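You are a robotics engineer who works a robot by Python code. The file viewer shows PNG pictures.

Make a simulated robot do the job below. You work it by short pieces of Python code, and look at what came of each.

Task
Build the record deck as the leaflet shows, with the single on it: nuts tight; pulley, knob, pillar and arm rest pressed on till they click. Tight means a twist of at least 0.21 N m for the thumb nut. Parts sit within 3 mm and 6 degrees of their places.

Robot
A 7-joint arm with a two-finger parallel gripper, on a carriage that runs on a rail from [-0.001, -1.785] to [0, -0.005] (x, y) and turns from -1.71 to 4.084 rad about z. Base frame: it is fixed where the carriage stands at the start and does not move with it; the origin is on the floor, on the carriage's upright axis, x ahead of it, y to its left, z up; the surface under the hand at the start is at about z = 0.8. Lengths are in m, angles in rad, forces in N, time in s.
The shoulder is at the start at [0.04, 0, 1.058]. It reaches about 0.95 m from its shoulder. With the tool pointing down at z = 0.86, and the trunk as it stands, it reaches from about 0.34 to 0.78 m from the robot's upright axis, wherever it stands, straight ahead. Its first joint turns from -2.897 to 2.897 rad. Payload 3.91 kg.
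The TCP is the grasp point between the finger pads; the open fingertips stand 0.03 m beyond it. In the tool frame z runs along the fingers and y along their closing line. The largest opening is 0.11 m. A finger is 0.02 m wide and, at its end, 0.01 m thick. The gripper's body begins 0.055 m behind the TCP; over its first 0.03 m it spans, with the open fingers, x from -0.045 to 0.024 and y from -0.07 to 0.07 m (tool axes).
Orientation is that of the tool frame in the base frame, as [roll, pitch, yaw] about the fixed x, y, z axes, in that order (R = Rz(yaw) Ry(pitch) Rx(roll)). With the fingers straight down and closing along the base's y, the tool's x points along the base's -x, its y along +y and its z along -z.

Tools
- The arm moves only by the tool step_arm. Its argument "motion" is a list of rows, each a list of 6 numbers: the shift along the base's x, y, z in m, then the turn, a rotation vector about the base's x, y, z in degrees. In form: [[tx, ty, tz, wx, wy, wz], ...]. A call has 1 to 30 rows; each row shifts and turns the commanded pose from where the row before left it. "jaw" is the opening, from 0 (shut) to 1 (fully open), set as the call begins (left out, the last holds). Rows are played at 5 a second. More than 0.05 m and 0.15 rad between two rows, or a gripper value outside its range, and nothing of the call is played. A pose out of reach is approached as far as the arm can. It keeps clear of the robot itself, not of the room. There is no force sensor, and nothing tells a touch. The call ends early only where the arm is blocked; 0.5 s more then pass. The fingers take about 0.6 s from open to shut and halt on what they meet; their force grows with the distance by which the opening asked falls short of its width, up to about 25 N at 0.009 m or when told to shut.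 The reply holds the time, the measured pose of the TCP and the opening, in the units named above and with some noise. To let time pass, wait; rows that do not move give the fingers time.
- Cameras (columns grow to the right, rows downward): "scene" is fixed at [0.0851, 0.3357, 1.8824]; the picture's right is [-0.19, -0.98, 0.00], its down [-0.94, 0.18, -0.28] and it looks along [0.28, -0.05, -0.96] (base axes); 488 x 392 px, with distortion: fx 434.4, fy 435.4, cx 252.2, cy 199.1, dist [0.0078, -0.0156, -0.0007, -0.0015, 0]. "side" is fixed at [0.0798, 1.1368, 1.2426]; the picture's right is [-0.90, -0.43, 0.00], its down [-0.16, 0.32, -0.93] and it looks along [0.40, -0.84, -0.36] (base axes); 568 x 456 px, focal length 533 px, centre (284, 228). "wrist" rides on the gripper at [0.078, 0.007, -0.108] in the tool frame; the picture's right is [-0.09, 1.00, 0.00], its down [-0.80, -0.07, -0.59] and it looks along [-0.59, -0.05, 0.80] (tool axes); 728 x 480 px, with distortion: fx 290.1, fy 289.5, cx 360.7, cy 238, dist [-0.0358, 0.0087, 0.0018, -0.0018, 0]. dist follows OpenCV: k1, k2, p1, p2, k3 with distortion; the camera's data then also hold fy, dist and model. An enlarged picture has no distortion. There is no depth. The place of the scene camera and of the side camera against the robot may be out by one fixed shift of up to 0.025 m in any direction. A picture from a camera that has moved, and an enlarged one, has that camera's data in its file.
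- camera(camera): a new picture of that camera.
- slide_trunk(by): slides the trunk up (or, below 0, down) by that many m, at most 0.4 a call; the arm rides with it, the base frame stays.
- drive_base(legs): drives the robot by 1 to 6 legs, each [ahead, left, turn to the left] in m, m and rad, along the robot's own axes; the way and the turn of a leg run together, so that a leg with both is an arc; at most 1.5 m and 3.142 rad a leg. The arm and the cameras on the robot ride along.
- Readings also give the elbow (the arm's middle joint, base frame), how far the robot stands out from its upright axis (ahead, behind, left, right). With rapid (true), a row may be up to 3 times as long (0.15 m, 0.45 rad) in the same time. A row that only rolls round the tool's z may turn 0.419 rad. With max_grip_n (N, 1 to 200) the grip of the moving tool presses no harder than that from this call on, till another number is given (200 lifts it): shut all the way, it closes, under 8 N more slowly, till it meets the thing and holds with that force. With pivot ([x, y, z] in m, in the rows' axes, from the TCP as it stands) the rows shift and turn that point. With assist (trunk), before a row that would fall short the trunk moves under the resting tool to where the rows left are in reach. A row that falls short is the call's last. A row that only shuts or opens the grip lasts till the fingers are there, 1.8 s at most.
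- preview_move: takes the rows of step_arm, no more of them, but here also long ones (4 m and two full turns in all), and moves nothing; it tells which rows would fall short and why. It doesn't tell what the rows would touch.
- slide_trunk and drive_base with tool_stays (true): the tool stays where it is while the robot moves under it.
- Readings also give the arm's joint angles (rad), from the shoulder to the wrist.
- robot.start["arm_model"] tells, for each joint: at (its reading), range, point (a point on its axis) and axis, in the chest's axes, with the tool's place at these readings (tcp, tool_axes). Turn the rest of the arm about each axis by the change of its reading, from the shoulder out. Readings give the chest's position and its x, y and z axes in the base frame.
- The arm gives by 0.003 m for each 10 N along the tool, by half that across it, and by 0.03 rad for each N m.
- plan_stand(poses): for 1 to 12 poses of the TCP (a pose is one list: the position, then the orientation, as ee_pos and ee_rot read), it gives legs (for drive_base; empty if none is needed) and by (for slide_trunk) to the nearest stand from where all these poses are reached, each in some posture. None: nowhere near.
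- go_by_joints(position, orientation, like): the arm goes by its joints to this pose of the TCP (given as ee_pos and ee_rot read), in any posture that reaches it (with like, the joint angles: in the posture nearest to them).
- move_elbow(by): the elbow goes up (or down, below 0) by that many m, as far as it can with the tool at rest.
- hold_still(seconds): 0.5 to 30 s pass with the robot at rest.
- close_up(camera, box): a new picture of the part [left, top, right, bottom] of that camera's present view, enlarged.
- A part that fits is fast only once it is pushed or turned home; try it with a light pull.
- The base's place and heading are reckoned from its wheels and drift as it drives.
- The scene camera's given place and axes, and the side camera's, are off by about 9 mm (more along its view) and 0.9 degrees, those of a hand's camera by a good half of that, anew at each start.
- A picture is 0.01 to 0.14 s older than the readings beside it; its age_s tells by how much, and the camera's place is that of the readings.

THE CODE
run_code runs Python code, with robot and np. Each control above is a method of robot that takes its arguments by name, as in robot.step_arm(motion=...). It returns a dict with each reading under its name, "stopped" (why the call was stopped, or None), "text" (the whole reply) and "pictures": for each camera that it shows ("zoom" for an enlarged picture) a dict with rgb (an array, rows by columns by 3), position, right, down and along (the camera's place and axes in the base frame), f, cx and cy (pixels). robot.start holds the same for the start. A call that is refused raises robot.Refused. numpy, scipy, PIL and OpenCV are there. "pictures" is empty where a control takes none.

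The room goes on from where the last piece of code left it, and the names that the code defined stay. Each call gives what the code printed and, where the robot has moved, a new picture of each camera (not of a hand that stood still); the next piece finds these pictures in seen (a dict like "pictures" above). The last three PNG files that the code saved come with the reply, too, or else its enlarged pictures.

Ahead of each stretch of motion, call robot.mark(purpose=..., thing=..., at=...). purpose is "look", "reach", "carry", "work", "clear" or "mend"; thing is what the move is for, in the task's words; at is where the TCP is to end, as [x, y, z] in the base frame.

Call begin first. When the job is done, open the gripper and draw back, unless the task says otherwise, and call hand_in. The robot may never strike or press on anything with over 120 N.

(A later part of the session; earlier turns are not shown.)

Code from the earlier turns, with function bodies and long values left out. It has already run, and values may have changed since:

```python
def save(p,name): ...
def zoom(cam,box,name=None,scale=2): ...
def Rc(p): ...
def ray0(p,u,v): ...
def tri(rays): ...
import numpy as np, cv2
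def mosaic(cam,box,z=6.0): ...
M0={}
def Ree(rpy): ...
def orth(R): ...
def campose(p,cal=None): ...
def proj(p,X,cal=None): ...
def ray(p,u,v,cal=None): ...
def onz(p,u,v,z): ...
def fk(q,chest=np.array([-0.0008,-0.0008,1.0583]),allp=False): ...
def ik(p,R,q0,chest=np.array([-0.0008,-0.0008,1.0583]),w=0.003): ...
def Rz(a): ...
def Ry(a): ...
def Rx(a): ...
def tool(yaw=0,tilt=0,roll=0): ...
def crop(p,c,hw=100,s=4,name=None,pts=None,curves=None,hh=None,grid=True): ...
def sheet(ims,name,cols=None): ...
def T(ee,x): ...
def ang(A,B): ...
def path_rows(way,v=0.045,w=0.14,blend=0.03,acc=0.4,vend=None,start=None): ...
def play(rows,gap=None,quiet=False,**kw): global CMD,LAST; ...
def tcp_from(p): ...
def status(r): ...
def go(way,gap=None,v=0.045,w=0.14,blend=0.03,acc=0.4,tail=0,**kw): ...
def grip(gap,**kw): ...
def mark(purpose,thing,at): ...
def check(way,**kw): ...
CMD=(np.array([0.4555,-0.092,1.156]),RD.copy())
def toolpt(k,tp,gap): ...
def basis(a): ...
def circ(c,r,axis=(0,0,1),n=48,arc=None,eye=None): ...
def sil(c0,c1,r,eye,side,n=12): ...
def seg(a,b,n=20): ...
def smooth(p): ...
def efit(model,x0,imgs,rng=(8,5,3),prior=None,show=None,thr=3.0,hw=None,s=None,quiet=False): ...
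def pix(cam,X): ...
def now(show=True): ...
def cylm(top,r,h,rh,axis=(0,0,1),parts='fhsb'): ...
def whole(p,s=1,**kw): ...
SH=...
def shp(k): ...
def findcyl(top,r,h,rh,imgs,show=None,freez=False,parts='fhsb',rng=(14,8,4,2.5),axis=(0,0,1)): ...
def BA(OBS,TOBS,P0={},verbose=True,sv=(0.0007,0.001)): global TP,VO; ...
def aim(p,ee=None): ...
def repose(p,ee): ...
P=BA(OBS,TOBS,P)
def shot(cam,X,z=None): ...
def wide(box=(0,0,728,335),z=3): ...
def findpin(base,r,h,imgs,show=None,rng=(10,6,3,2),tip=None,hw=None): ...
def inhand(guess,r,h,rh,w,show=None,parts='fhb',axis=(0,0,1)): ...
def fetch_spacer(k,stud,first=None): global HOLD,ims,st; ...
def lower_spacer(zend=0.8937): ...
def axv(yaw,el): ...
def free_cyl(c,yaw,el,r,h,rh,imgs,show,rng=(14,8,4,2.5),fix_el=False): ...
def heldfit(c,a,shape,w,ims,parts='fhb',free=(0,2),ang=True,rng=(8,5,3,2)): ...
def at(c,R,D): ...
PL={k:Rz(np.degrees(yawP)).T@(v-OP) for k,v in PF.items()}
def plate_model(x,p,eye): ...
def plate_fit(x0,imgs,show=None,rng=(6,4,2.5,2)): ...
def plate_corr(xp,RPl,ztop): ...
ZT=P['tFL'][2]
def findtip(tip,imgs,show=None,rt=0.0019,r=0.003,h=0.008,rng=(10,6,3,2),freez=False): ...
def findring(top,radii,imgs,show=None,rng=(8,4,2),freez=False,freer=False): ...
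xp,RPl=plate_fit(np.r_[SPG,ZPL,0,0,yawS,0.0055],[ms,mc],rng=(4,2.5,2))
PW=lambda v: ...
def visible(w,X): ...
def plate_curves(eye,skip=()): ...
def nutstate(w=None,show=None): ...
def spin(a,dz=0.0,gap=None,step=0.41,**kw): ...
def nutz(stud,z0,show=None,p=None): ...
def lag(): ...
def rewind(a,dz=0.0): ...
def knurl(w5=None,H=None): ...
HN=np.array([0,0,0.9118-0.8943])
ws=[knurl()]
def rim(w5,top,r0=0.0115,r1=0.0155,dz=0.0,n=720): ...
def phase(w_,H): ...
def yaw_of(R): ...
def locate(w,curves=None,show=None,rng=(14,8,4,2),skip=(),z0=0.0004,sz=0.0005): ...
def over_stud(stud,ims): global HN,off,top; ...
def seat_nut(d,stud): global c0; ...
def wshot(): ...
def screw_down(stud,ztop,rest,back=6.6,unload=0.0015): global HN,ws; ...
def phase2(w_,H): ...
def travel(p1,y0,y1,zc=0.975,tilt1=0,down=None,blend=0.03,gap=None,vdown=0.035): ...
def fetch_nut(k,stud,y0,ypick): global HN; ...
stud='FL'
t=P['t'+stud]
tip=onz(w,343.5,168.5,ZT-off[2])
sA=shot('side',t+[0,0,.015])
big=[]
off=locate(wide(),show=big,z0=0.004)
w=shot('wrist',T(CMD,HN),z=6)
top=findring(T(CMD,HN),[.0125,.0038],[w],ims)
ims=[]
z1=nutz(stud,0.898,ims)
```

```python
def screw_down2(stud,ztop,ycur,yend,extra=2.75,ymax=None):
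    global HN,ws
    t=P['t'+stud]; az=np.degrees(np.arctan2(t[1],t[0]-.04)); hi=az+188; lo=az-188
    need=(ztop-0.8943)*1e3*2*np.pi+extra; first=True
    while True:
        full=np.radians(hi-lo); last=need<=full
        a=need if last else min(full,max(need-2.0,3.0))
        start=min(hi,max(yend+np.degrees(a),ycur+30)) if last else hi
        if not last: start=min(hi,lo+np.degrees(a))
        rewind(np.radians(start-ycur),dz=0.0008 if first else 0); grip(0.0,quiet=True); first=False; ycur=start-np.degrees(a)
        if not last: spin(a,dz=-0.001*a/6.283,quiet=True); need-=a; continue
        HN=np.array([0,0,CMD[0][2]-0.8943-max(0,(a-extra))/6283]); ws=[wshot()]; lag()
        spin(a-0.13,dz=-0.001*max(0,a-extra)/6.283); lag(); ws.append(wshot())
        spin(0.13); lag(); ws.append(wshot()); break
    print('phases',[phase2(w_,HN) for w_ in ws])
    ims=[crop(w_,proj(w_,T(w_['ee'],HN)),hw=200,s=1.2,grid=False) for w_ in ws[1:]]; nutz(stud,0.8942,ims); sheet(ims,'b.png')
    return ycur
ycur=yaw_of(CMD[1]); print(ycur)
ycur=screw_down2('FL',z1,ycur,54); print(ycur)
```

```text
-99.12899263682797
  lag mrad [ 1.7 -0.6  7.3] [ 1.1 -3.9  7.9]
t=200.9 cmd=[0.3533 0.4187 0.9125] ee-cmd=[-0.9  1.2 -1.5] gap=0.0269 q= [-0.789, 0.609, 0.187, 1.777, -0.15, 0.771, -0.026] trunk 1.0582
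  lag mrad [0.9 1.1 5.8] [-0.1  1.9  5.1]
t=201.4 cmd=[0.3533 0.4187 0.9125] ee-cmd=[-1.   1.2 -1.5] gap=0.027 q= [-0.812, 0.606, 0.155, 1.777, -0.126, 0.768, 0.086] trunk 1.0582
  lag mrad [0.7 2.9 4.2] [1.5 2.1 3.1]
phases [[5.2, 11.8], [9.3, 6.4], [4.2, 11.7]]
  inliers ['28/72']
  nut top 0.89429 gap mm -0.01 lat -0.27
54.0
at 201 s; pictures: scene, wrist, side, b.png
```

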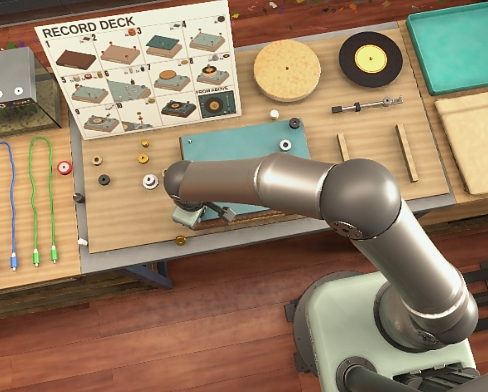

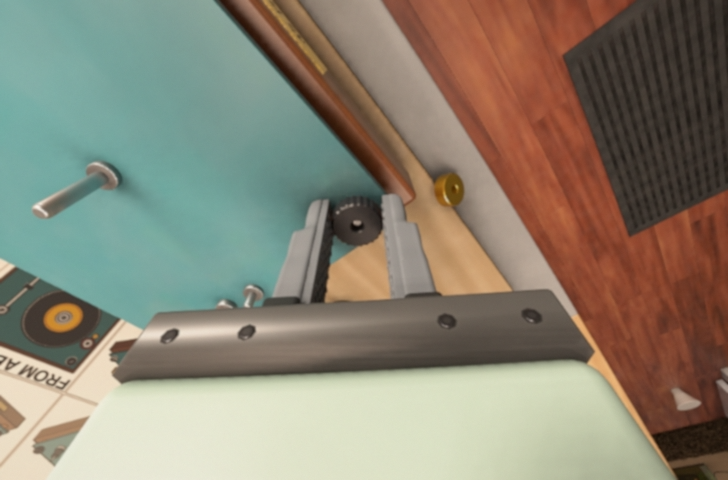

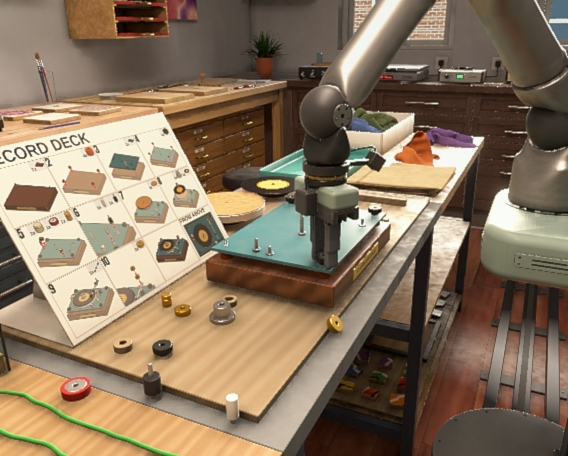

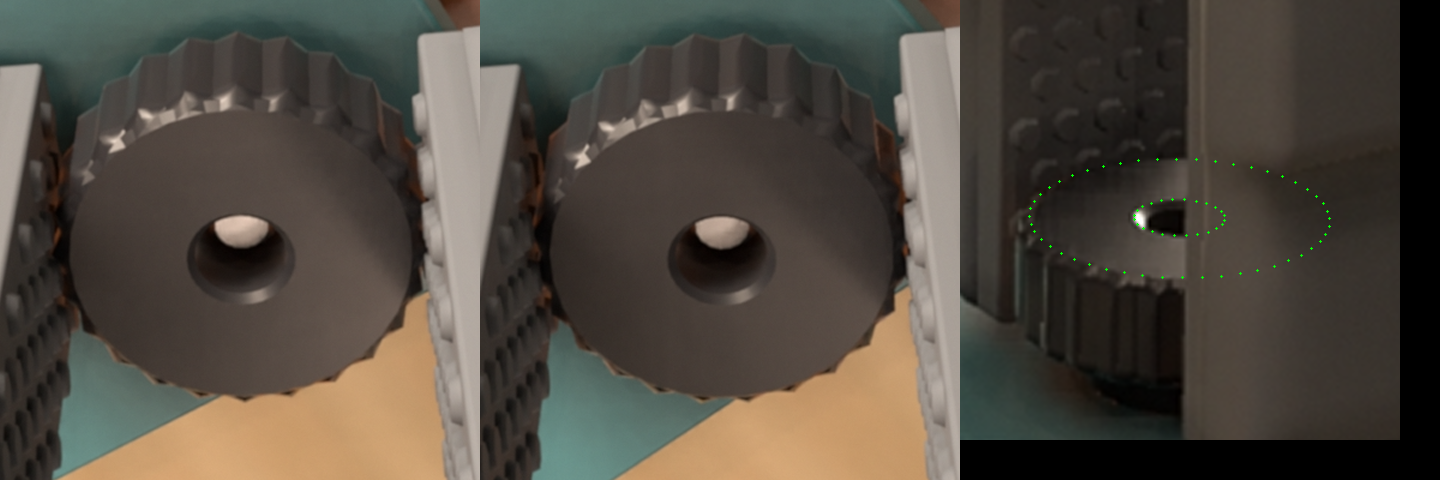

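```python
k='n1'; Rg=tool(54,20); DN=np.array([0,0,0.0245]); cn=P[k]-[0,0,0.0048]
pg=cn-Rg@DN; pre=pg-Rg[:,2]*0.028
way=[(np.r_[CMD[0][:2],0.96],CMD[1]),(pg-Rg[:,2]*0.10,Rg),(pre,Rg,0.03)]
check(way+[(pg,Rg)])
mark('clear','thumb nut',CMD[0]+[0,0,0.05]); grip(0.038,quiet=True)
mark('reach','thumb nut',pg); go(way,blend=0.025)
ims=[]; w=shot('wrist',P[k]); c=findcyl(P[k],*SH['n'],[w]); c=findring(c,[.0125,.0038],[w],ims,rng=(4,2))
sdp=shot('side',P[k]+[0,0,.02]); tp=[[sx*.0092,sy*.019,.03] for sx in(-1,1) for sy in (-1,1)]
sheet([whole(w,grid=False),whole(sdp,grid=False,pts=proj(sdp,T(CMD,tp)))]+ims,'b.png',2)
```

```text
11 rows: every row is in reach
t=204.4 cmd=[0.4896 0.6349 0.871 ] ee-cmd=[-0.2  1.2 -0.5] gap=0.038 q= [-0.915, 1.164, 0.112, 0.829, -0.145, 0.806, 0.079] trunk 1.0581
  inliers ['47/96']
  found [0.5009 0.6515 0.8265] shift mm [0.65 2.11 0.  ]
  inliers ['51/72']
  ring [0.5013 0.6519 0.8265] shift mm [0.42 0.4  0.  ] []
at 204 s; pictures: scene, wrist, side, b.png
```

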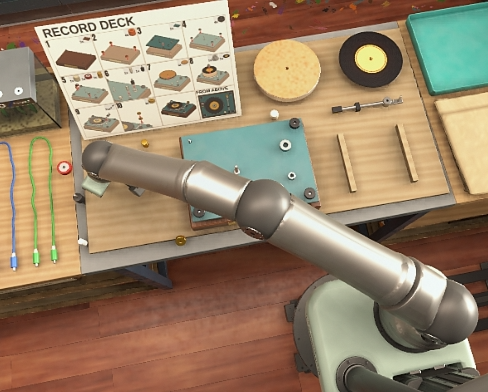

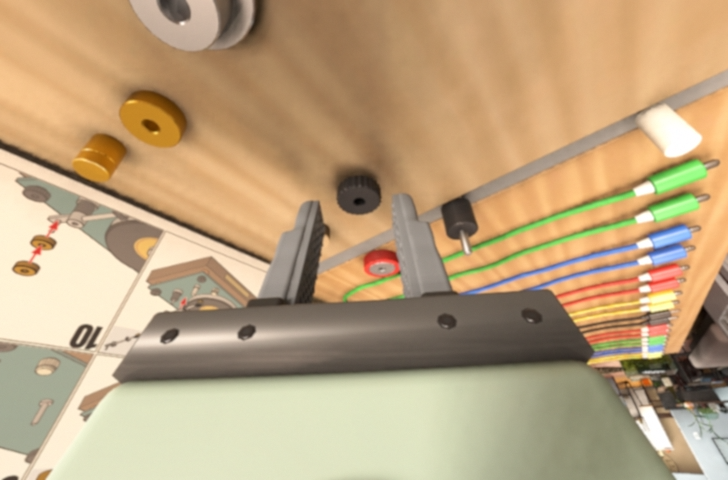

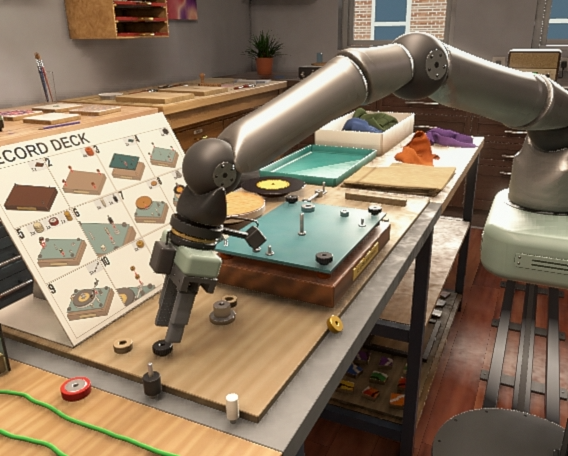

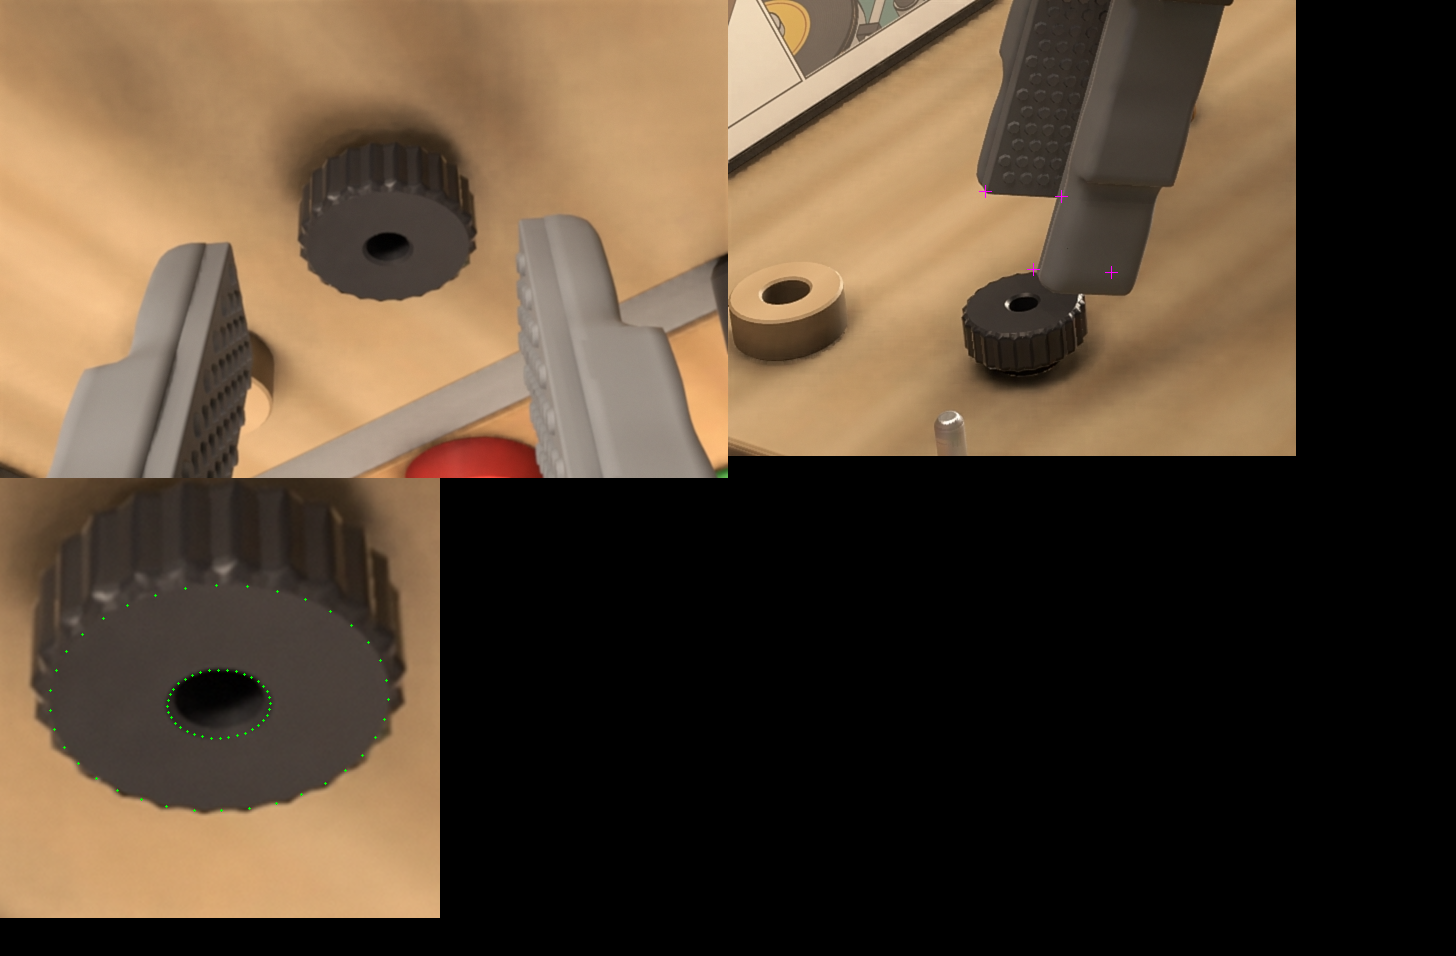

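```python
cn=c-[0,0,0.0048]-[0.0003,0.0004,0]; pg=cn-Rg@DN
go([(pg,Rg)],v=0.015,quiet=True); r=grip(0.0); assert 0.025<r['finger_gap']<0.029
w=shot('wrist',P[k],z=5); top=findring(c,[.0125,.0038],[w]); HN=Rg.T@(top-CMD[0]); print(HN)
stud='BL'; t=P['t'+stud]; Rp=tool(42,20)
mark('carry','thumb nut',at(np.r_[t[:2],0.8985],Rp,HN)[0])
go([at(top+[-0.01,-0.014,0.11],Rg,HN),at(np.r_[t[:2],0.945],Rp,HN),at(np.r_[t[:2],ZT+0.015+0.010],Rp,HN)],blend=[0.04,0.015])
ims=[]; w=shot('wrist',T(CMD,[0,0,.035]),z=5); top=findring(T(CMD,HN),[.0125,.0038],[w],ims)
big=[]; off=locate(wide(),show=big); print('needed',(t-top-off)*1e3)
sA=shot('side',t+[0,0,.015])
ims.append(crop(w,proj(w,t-off),hw=55,s=4,curves=[proj(w,np.vstack([circ(t-off,.0019),circ(PW(PL['h'+stud])-off,.0038)]))]))
ims.append(crop(sA,proj(sA,t+[0,0,.012]),hw=80,s=5,curves=[proj(sA,np.vstack(cylm(None,.0138,.0095,0)(top+off,campose(sA)[0])+[circ(t,.0019)]))]))
sheet(ims[:2],'b.png'); ims[2].save('a.png'); big[0].save('c.png')
```

```text
t=206.4 cmd=[0.496  0.6448 0.8447] ee-cmd=[-1.6  0.8 -2.1] gap=0.0265 q= [-0.922, 1.255, 0.112, 0.716, -0.147, 0.829, 0.073] trunk 1.0581
  inliers ['49/72']
  ring [0.502  0.6526 0.8265] shift mm [0.7  0.62 0.  ] []
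[-0.003  -0.0002  0.0205]
t=209.0 cmd=[0.5304 0.4099 0.9321] ee-cmd=[-0.  -0.1 -1.7] gap=0.0264 q= [-0.627, 0.686, 0.094, 1.593, -0.089, 0.515, 0.024] trunk 1.0581
  inliers ['50/72']
  ring [0.5379 0.4163 0.9139] shift mm [0.01 0.   0.  ] []
  inliers ['104/196']
  hand off by mm [-1.48 -2.51  0.91]
needed [  1.4697   2.5062 -25.8915]
at 209 s; pictures: scene, wrist, side, b.png, a.png, c.png
```

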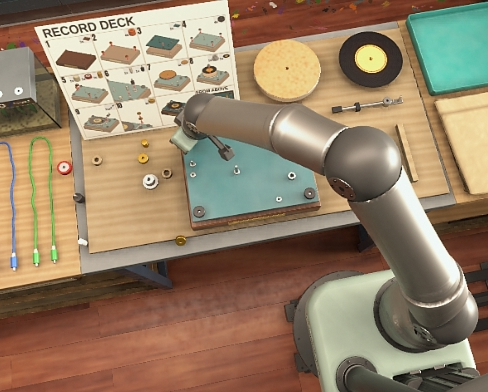

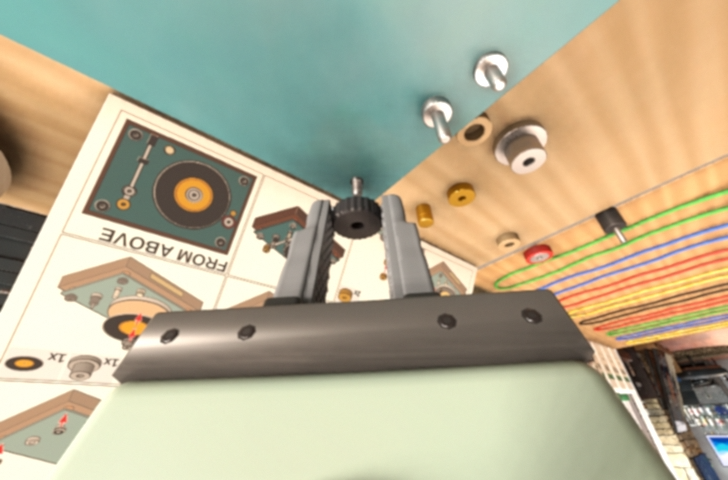

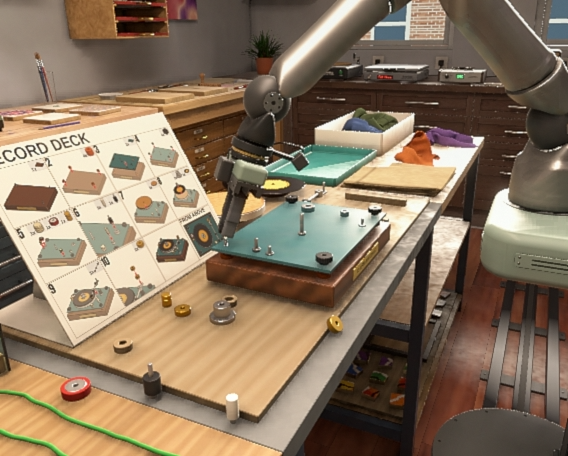

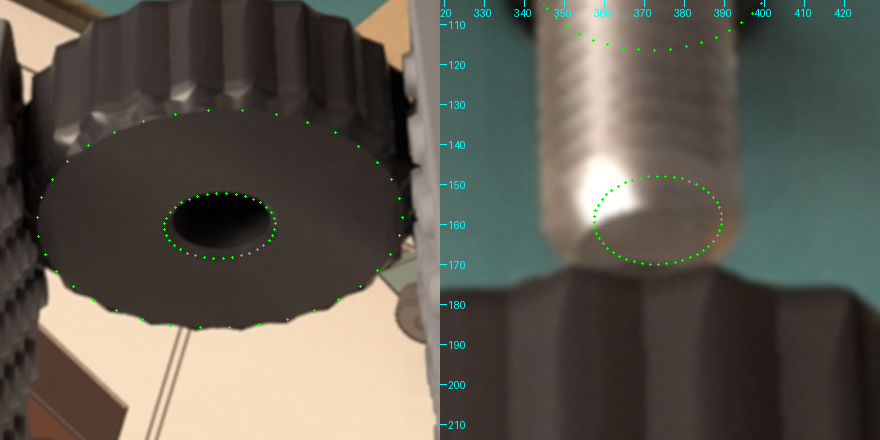

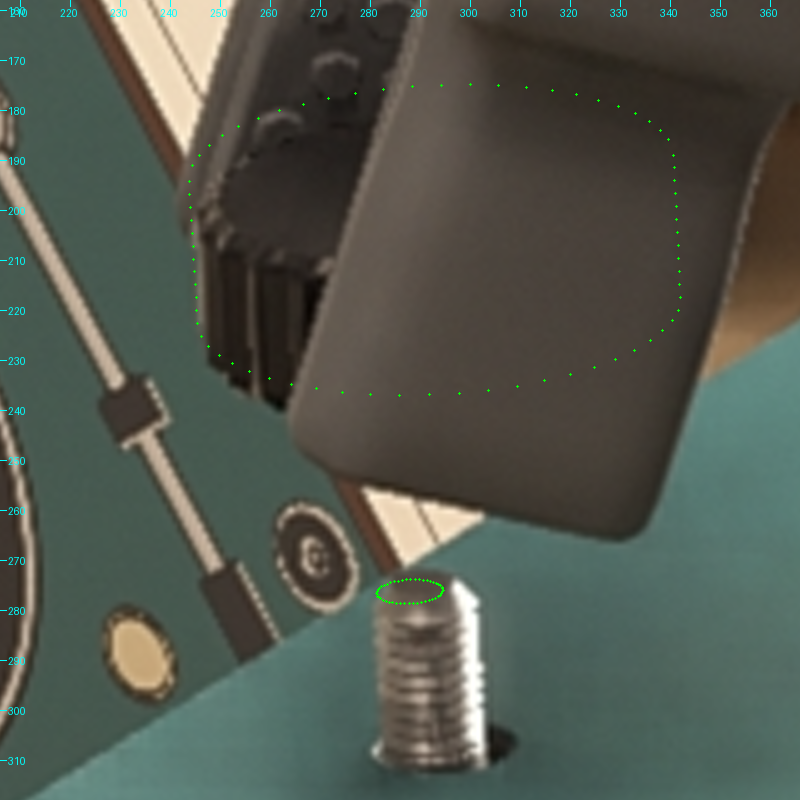

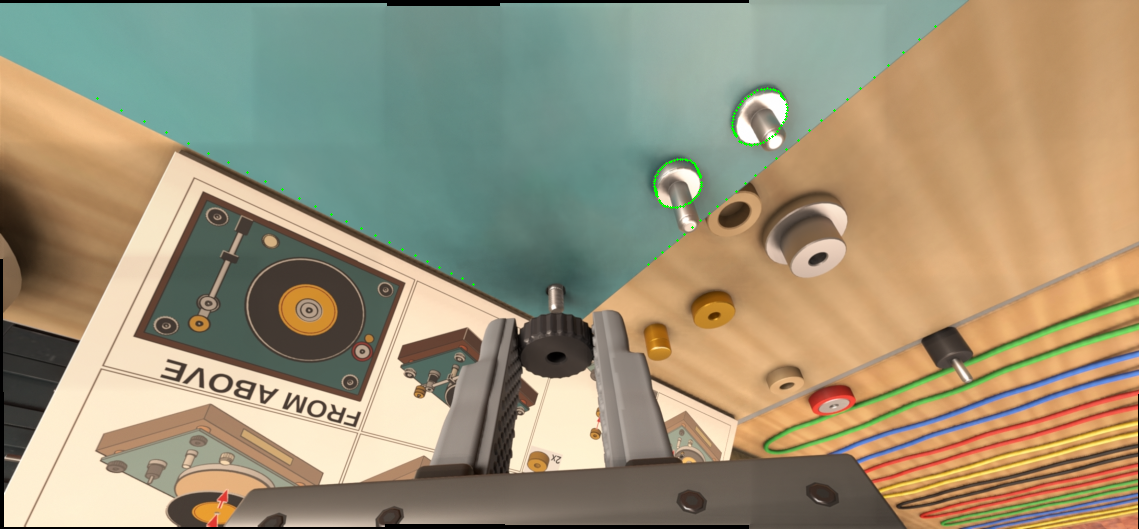

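```python
p0=CMD[0]+[0.0014,0.0017,0]
go([(p0+[0,0,-0.005],Rp,0.006),(p0+[0,0,-0.0162],Rp,0.004)],blend=0.003)
sA=shot('side',t+[0,0,.015]); w=shot('wrist',T(CMD,HN),z=6); ims=[]
top=findring(T(CMD,HN),[.0125,.0038],[w],ims)
sheet([crop(sA,proj(sA,t+[0,0,.005]),hw=80,s=5,curves=[proj(sA,np.vstack(cylm(None,.0138,.0095,0)(np.r_[t[:2],0.8985],campose(sA)[0])))]),whole(w,grid=False)],'b.png')
```

```text
t=210.0 cmd=[0.5318 0.4116 0.9159] ee-cmd=[-0.4  0.2 -1. ] gap=0.0264 q= [-0.63, 0.716, 0.091, 1.59, -0.091, 0.489, 0.028] trunk 1.0581
  inliers ['47/72']
  ring [0.5393 0.418  0.8977] shift mm [0.02 0.02 0.  ] []
at 210 s; pictures: scene, wrist, side, b.png
```

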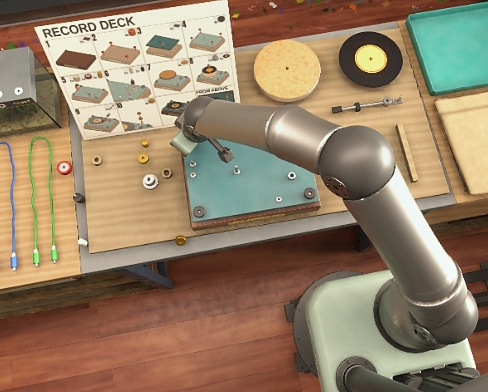

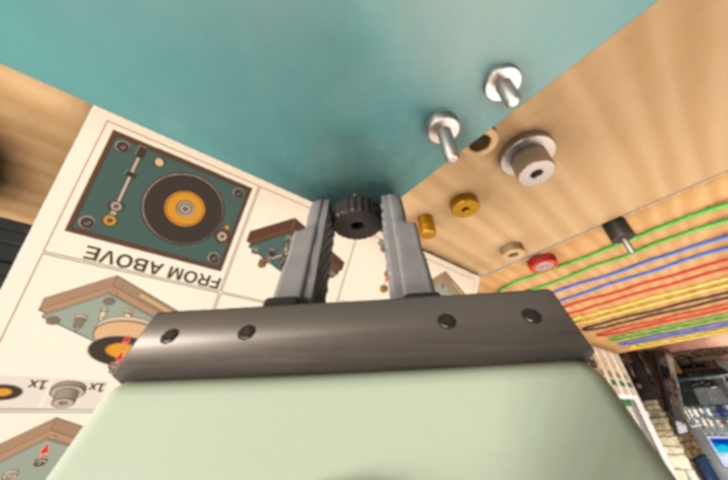

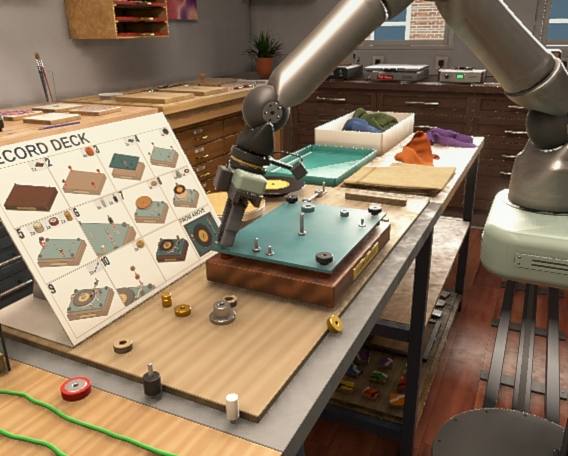

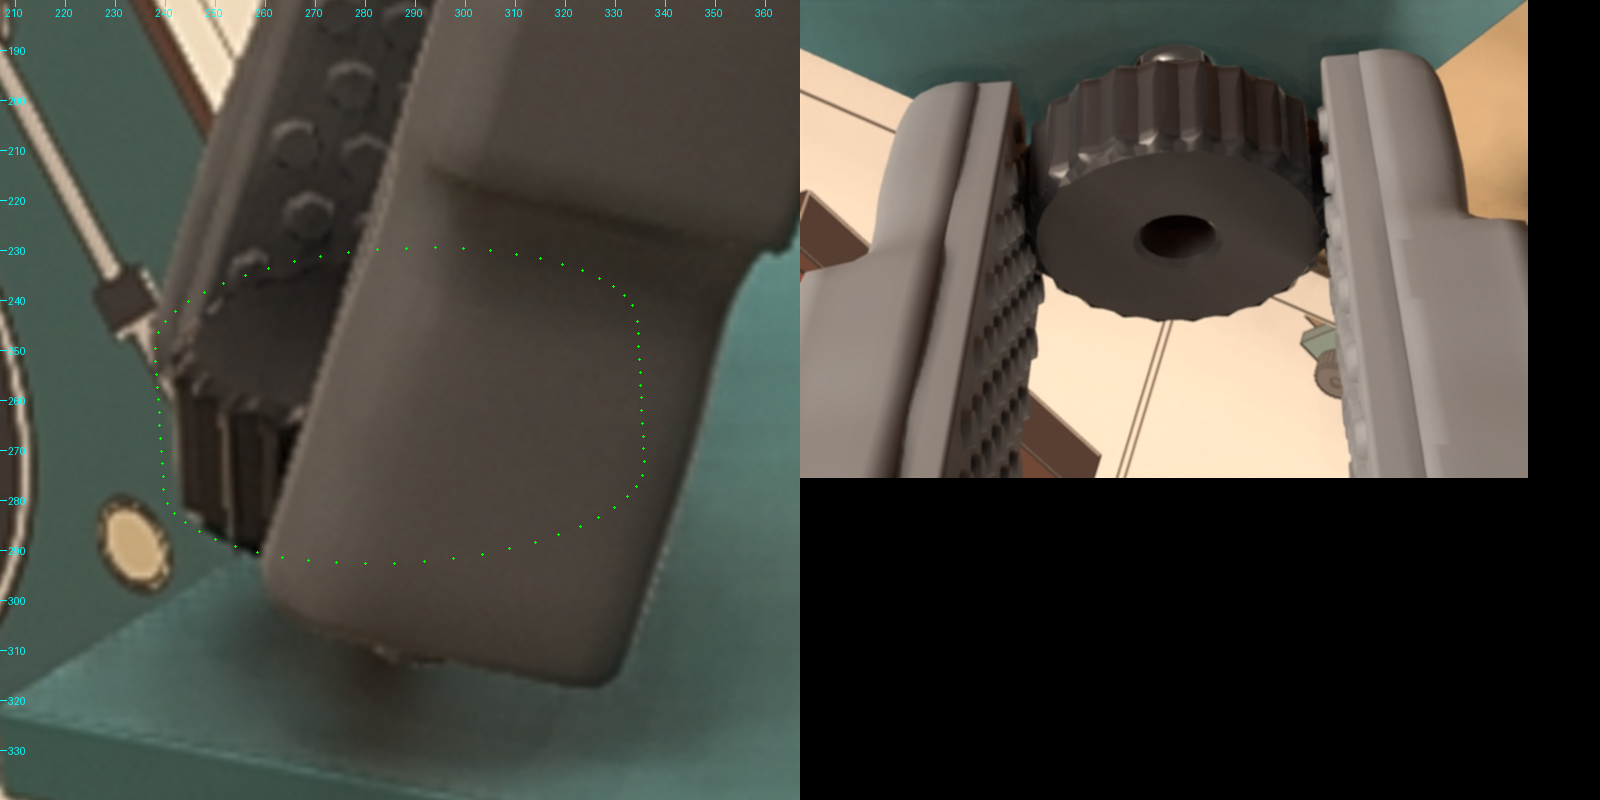

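```python
grip(0.038,quiet=True); az=np.degrees(np.arctan2(t[1],t[0]-.04)); hi=az+186
p1=np.r_[t[:2]+[-0.0007,-0.0015],0.9155]; mark('work','thumb nut',p1)
go([(p1+[0,0,0.001],tool(110)),(p1,tool(hi))],w=0.38,rapid=True,blend=0.01)
w=shot('wrist',T(CMD,[0,0,.018]),z=5); ims=[]; z1=nutz('BL',0.898,ims)
big=[]; off=locate(wide(),show=big)
top=findring(np.r_[t[:2]-off[:2],z1-off[2]],[.0125,.0038],[w],ims); print('need',(top-CMD[0])*1e3)
sheet(ims,'b.png')
```

```text
t=213.1 cmd=[0.5371 0.4148 0.9155] ee-cmd=[-2.2 -0.4 -1.9] gap=0.0383 q= [-0.286, 1.025, 0.792, 1.222, -0.719, 1.176, -2.847] trunk 1.0581
  inliers ['18/72']
  nut top 0.89744 gap mm 3.14 lat -0.16
  inliers ['39/92']
  hand off by mm [1.46 0.96 2.11]
  inliers ['39/72']
  ring [0.5356 0.4146 0.8953] shift mm [-0.8  -0.71  0.  ] []
need [ -1.562   -0.17   -20.1642]
at 213 s; pictures: scene, wrist, side, b.png
```

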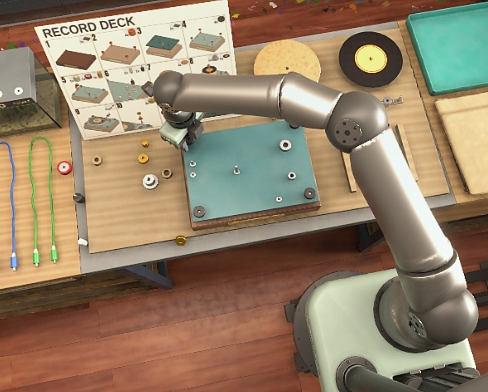

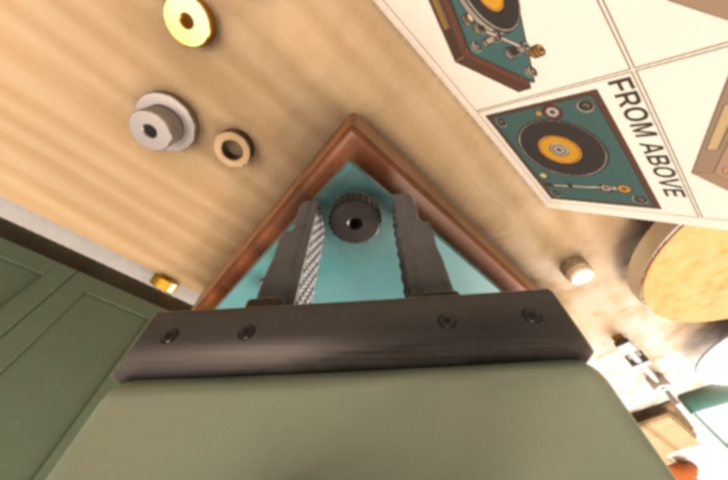

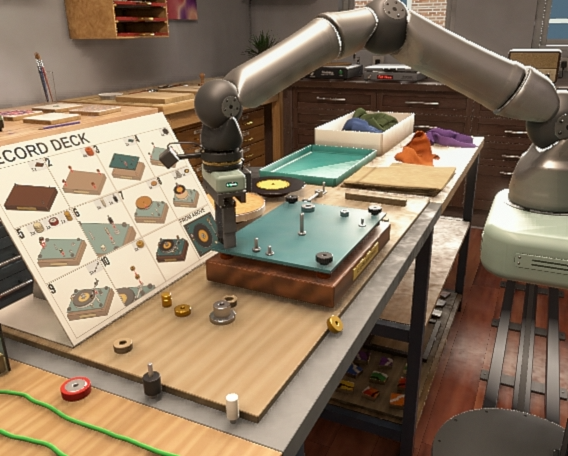

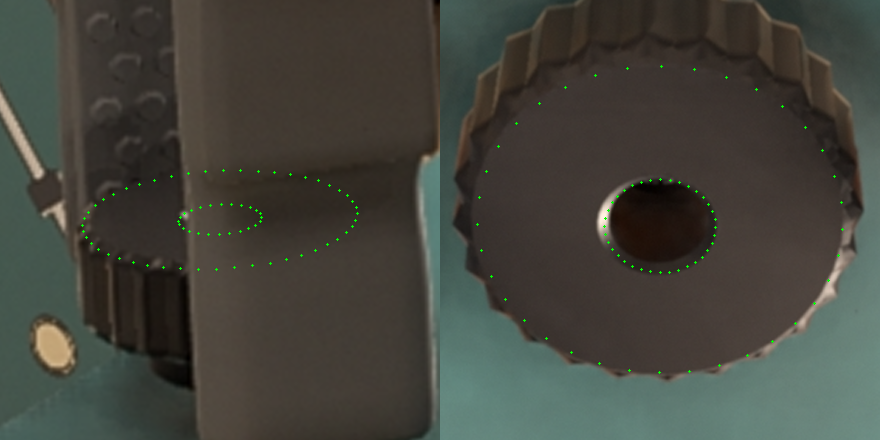

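```python
top=findring(T(CMD,[0,-0.0012,0.018]),[.0125,.0038],[w],freez=True); top2=onz(w,*proj(w,top),CMD[0][2]-0.0183); print((top2-CMD[0])*1e3)
go([(np.r_[top2[:2],CMD[0][2]],CMD[1])],quiet=True); grip(0.0); HN=np.array([0,0,0.0183])
r=spin(5.9,dz=-0.0018); lag()
ims=[]; z1=nutz('BL',0.8968,ims); sheet(ims,'b.png')
```

```text
inliers ['39/72']
  ring [0.5365 0.4157 0.8975] shift mm [0.23 0.03 0.04] []
[ -0.806    0.7282 -18.3   ]
t=214.2 cmd=[0.5363 0.4155 0.9155] ee-cmd=[-0.8 -0.6  0. ] gap=0.0265 q= [-0.29, 1.025, 0.791, 1.222, -0.719, 1.176, -2.841] trunk 1.0581
t=217.8 cmd=[0.5363 0.4155 0.9137] ee-cmd=[-0.8 -1.   0.2] gap=0.0264 q= [-0.946, 0.925, -0.45, 1.227, 0.408, 1.072, 2.423] trunk 1.0581
  lag mrad [ 4.6 -3.2 -1.8] [ 4.8 -1.5 -5.3]
  inliers ['26/72']
  nut top 0.89702 gap mm 2.72 lat 0.35
at 218 s; pictures: scene, wrist, side, b.png
```

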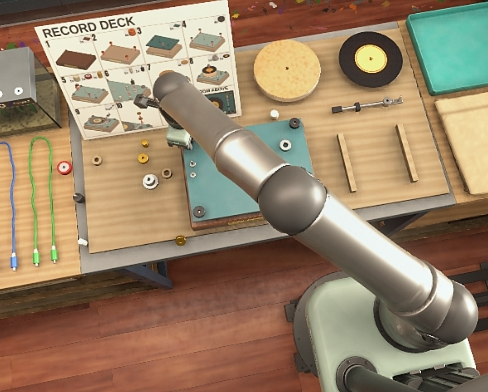

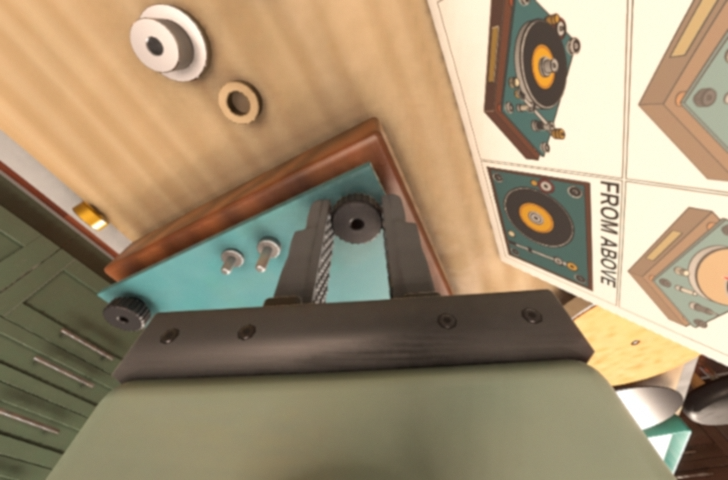

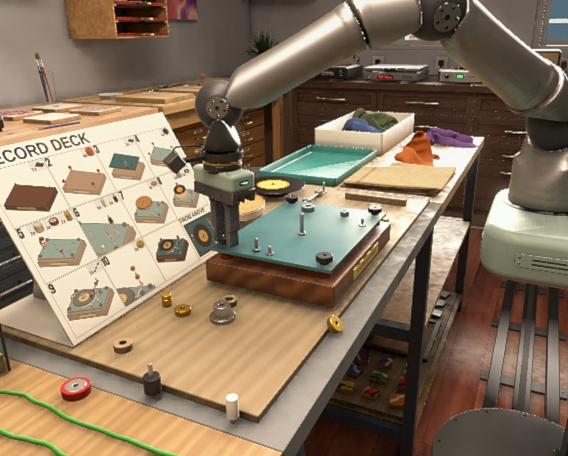

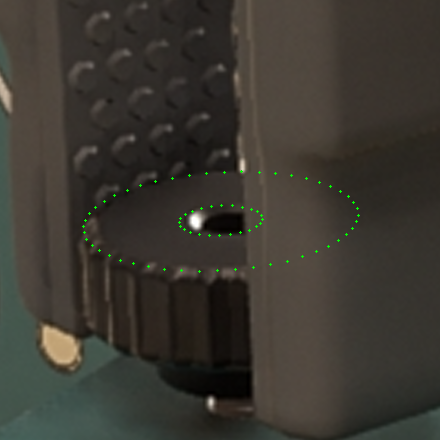

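```python
ycur=yaw_of(CMD[1]); print(ycur)
ycur=screw_down2('BL',z1,ycur,20,extra=2.55); print(ycur)
```

```text
-112.14259828236014
  lag mrad [-2.6 -2.9  4.1] [-3.1 -2.   3.9]
t=244.7 cmd=[0.5363 0.4155 0.9118] ee-cmd=[-1.1  1.8 -1.2] gap=0.0266 q= [-0.993, 0.951, -0.541, 1.227, 0.494, 1.089, 2.84] trunk 1.0581
  lag mrad [ 1.9 -1.6  2.3] [ 0.2 -1.1  0.3]
t=245.3 cmd=[0.5363 0.4155 0.9118] ee-cmd=[-1.1  2.  -0.7] gap=0.0265 q= [-1.005, 0.956, -0.565, 1.225, 0.517, 1.098, 2.951] trunk 1.0581
  lag mrad [ 4.6 -1.8  7.5] [2.7 0.6 6.3]
phases [[6.5, 0.2], [2.3, 10.3], [10.2, 3.4]]
  inliers ['18/72']
  nut top 0.89334 gap mm -0.96 lat -0.07
-146.44353552761092
at 245 s; pictures: scene, wrist, side, b.png
```

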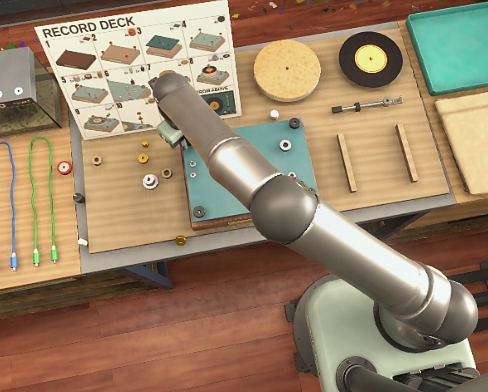

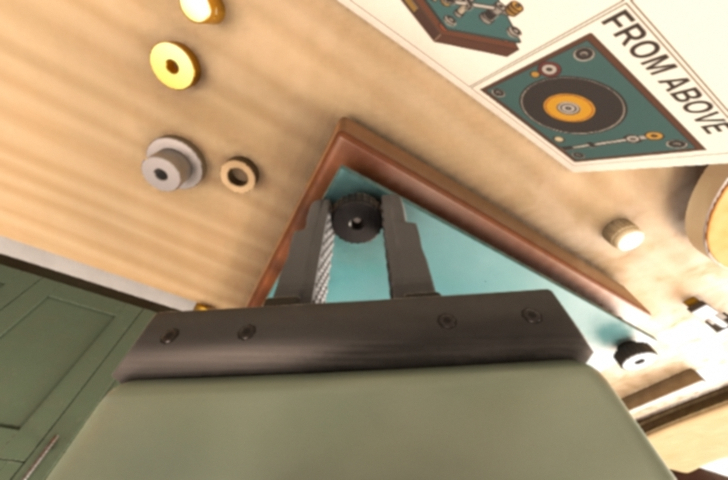

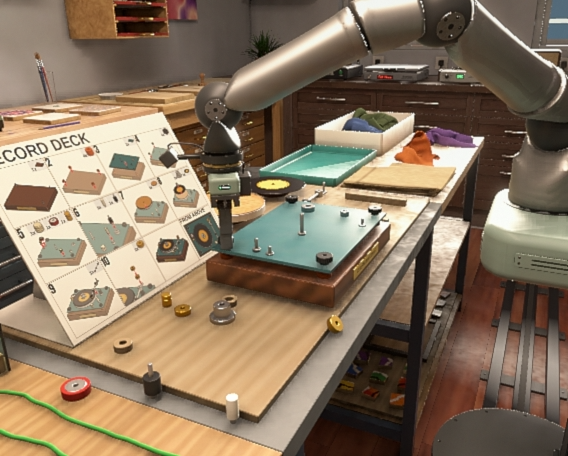

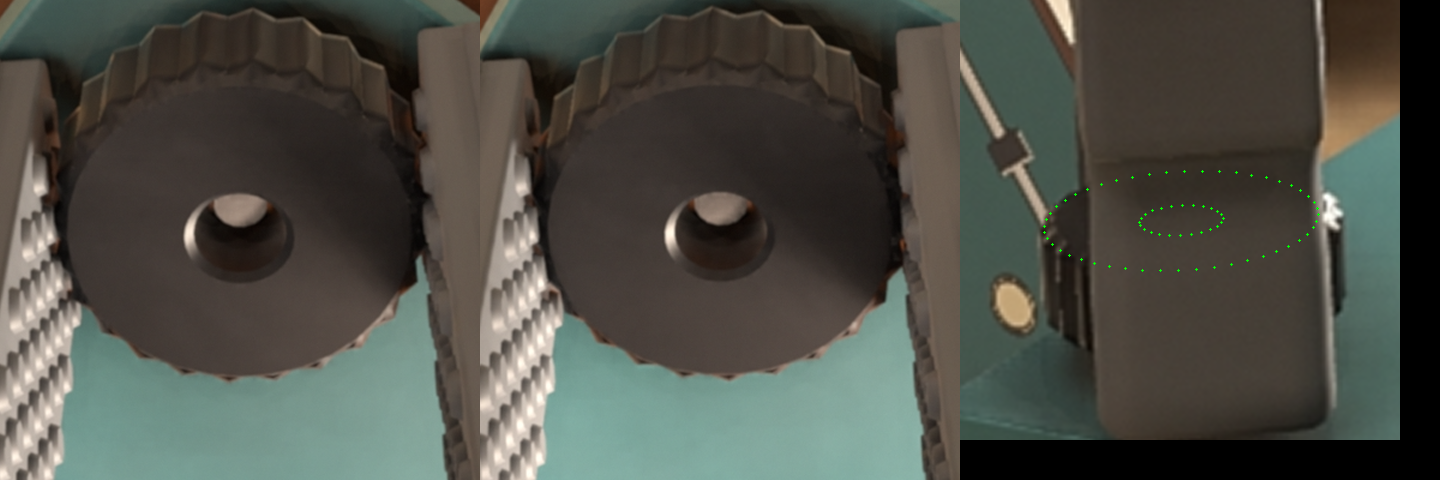

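```python
ims=[]; w=shot('wrist',P['knob'],z=6); print(P['knob'])
def m(x,p,eye):
    c=x[:3]; b=np.r_[x[:2],0.8115]
    out=[circ(c-[0,0,.0005],x[3],arc=(100,260),eye=eye,n=24)]
    if p['cam']=='scene': out+=[circ(b,x[4],arc=(-80,80),eye=eye,n=24)]
    return out
x=efit(m,[0.5985,0.1887,0.829,.0115,.0125],[M0['scene'],M0['side']],rng=(8,4,2),show=ims); print(x); KN=x
ims.append(crop(w,proj(w,x[:3]-[0,0,.008]),hw=110,s=2,grid=False))
sheet(ims,'b.png')
ms=mosaic('side',[200,185,400,280]); mc=mosaic('scene',[170,105,330,228]); xo=xp.copy()
xp,RPl=plate_fit(xp,[ms,mc],rng=(4,2.5,2)); print((xp-xo)*1e3)
for s_ in ['FL','FR','BR']: nutz(s_,0.8942,p=ms)
whole(ms,grid=False,name='c.png');
```

```text
[0.5994 0.1885 0.8243]
  inliers ['40/48', '16/24']
[0.5965 0.1892 0.8307 0.0111 0.0108]
  inliers ['153/262', '91/232']
plate origin [0.4377 0.3153 0.8789] rot deg [-0.0225 -0.1046 -1.0034] thick 0.005570869079613219
[-0.5863 -0.6004 -0.2021 -0.3929 -0.4924  0.9284 -0.0795]
  inliers ['64/72']
  nut top 0.8943 gap mm -0.0 lat -0.67
  inliers ['65/72']
  nut top 0.89411 gap mm -0.19 lat -0.73
  inliers ['40/72']
  nut top 0.89383 gap mm -0.47 lat -0.57
at 245 s; pictures: b.png, c.png
```

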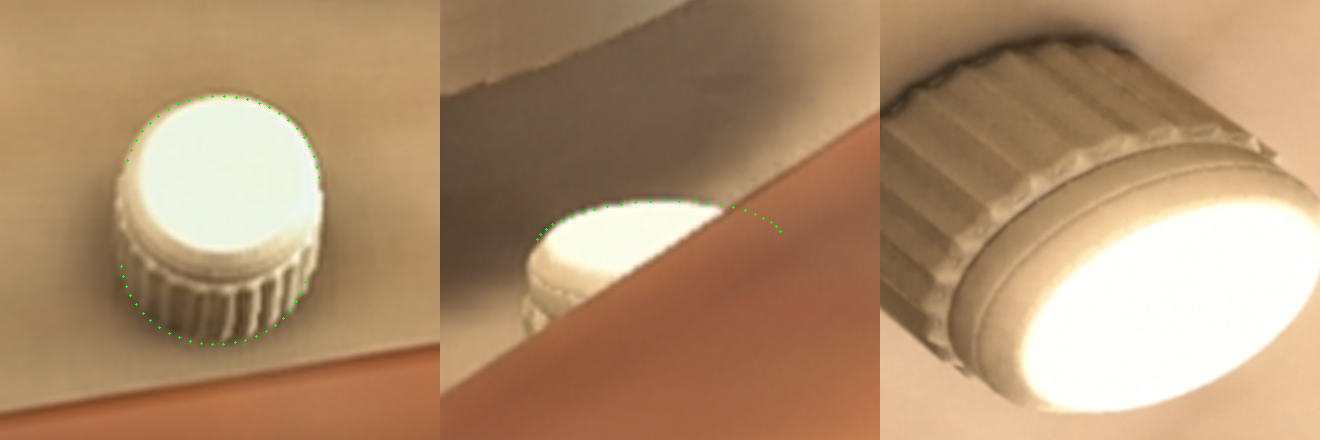

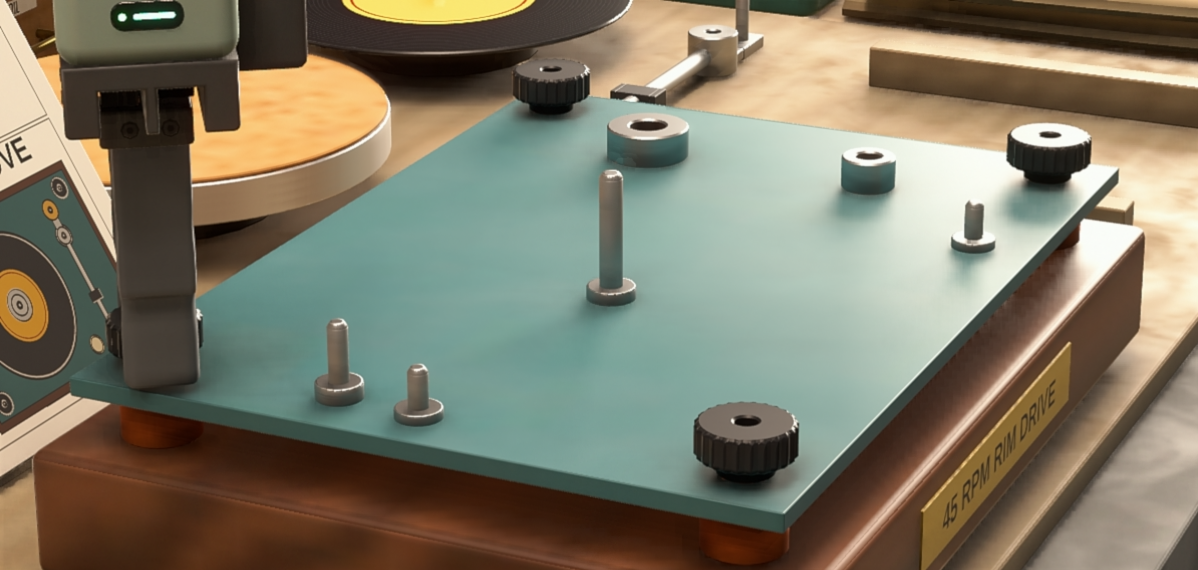

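```python
ZPL=xp[2]
mark('clear','thumb nut',CMD[0]+[0,0,0.05]); grip(0.036,quiet=True)
kn=np.r_[KN[:2],0.8312]; mark('reach','knob',np.r_[kn[:2],0.845])
travel(np.r_[kn[:2],0.876],ycur,0,zc=0.965)
w=shot('wrist',kn,z=5); ims=[]
def knob_m(c,eye,rt=.0111,rb=.0116,h=.0198): return [circ(c-[0,0,.001],rt,arc=(110,250),eye=eye,n=24),circ(c-[0,0,h],rb,arc=(-70,70),eye=eye,n=24)]
x=efit(lambda x,p,e:knob_m(np.r_[x[:2],kn[2]],e,x[2],x[3]),np.r_[kn[:2],.0111,.0116],[w],rng=(14,8,4,2),show=ims); print(x,x[:2]-kn[:2])
sheet([whole(w,grid=False)]+ims,'b.png')
```

```text
t=249.7 cmd=[0.5965 0.1892 0.876 ] ee-cmd=[-1.9  1.1  0.2] gap=0.0365 q= [-0.353, 0.794, -0.035, 1.524, 0.037, 0.829, 0.3] trunk 1.0581
  inliers ['38/48']
[0.5978 0.1886 0.0111 0.0111] [ 0.0013 -0.0005]
at 250 s; pictures: scene, wrist, side, b.png
```

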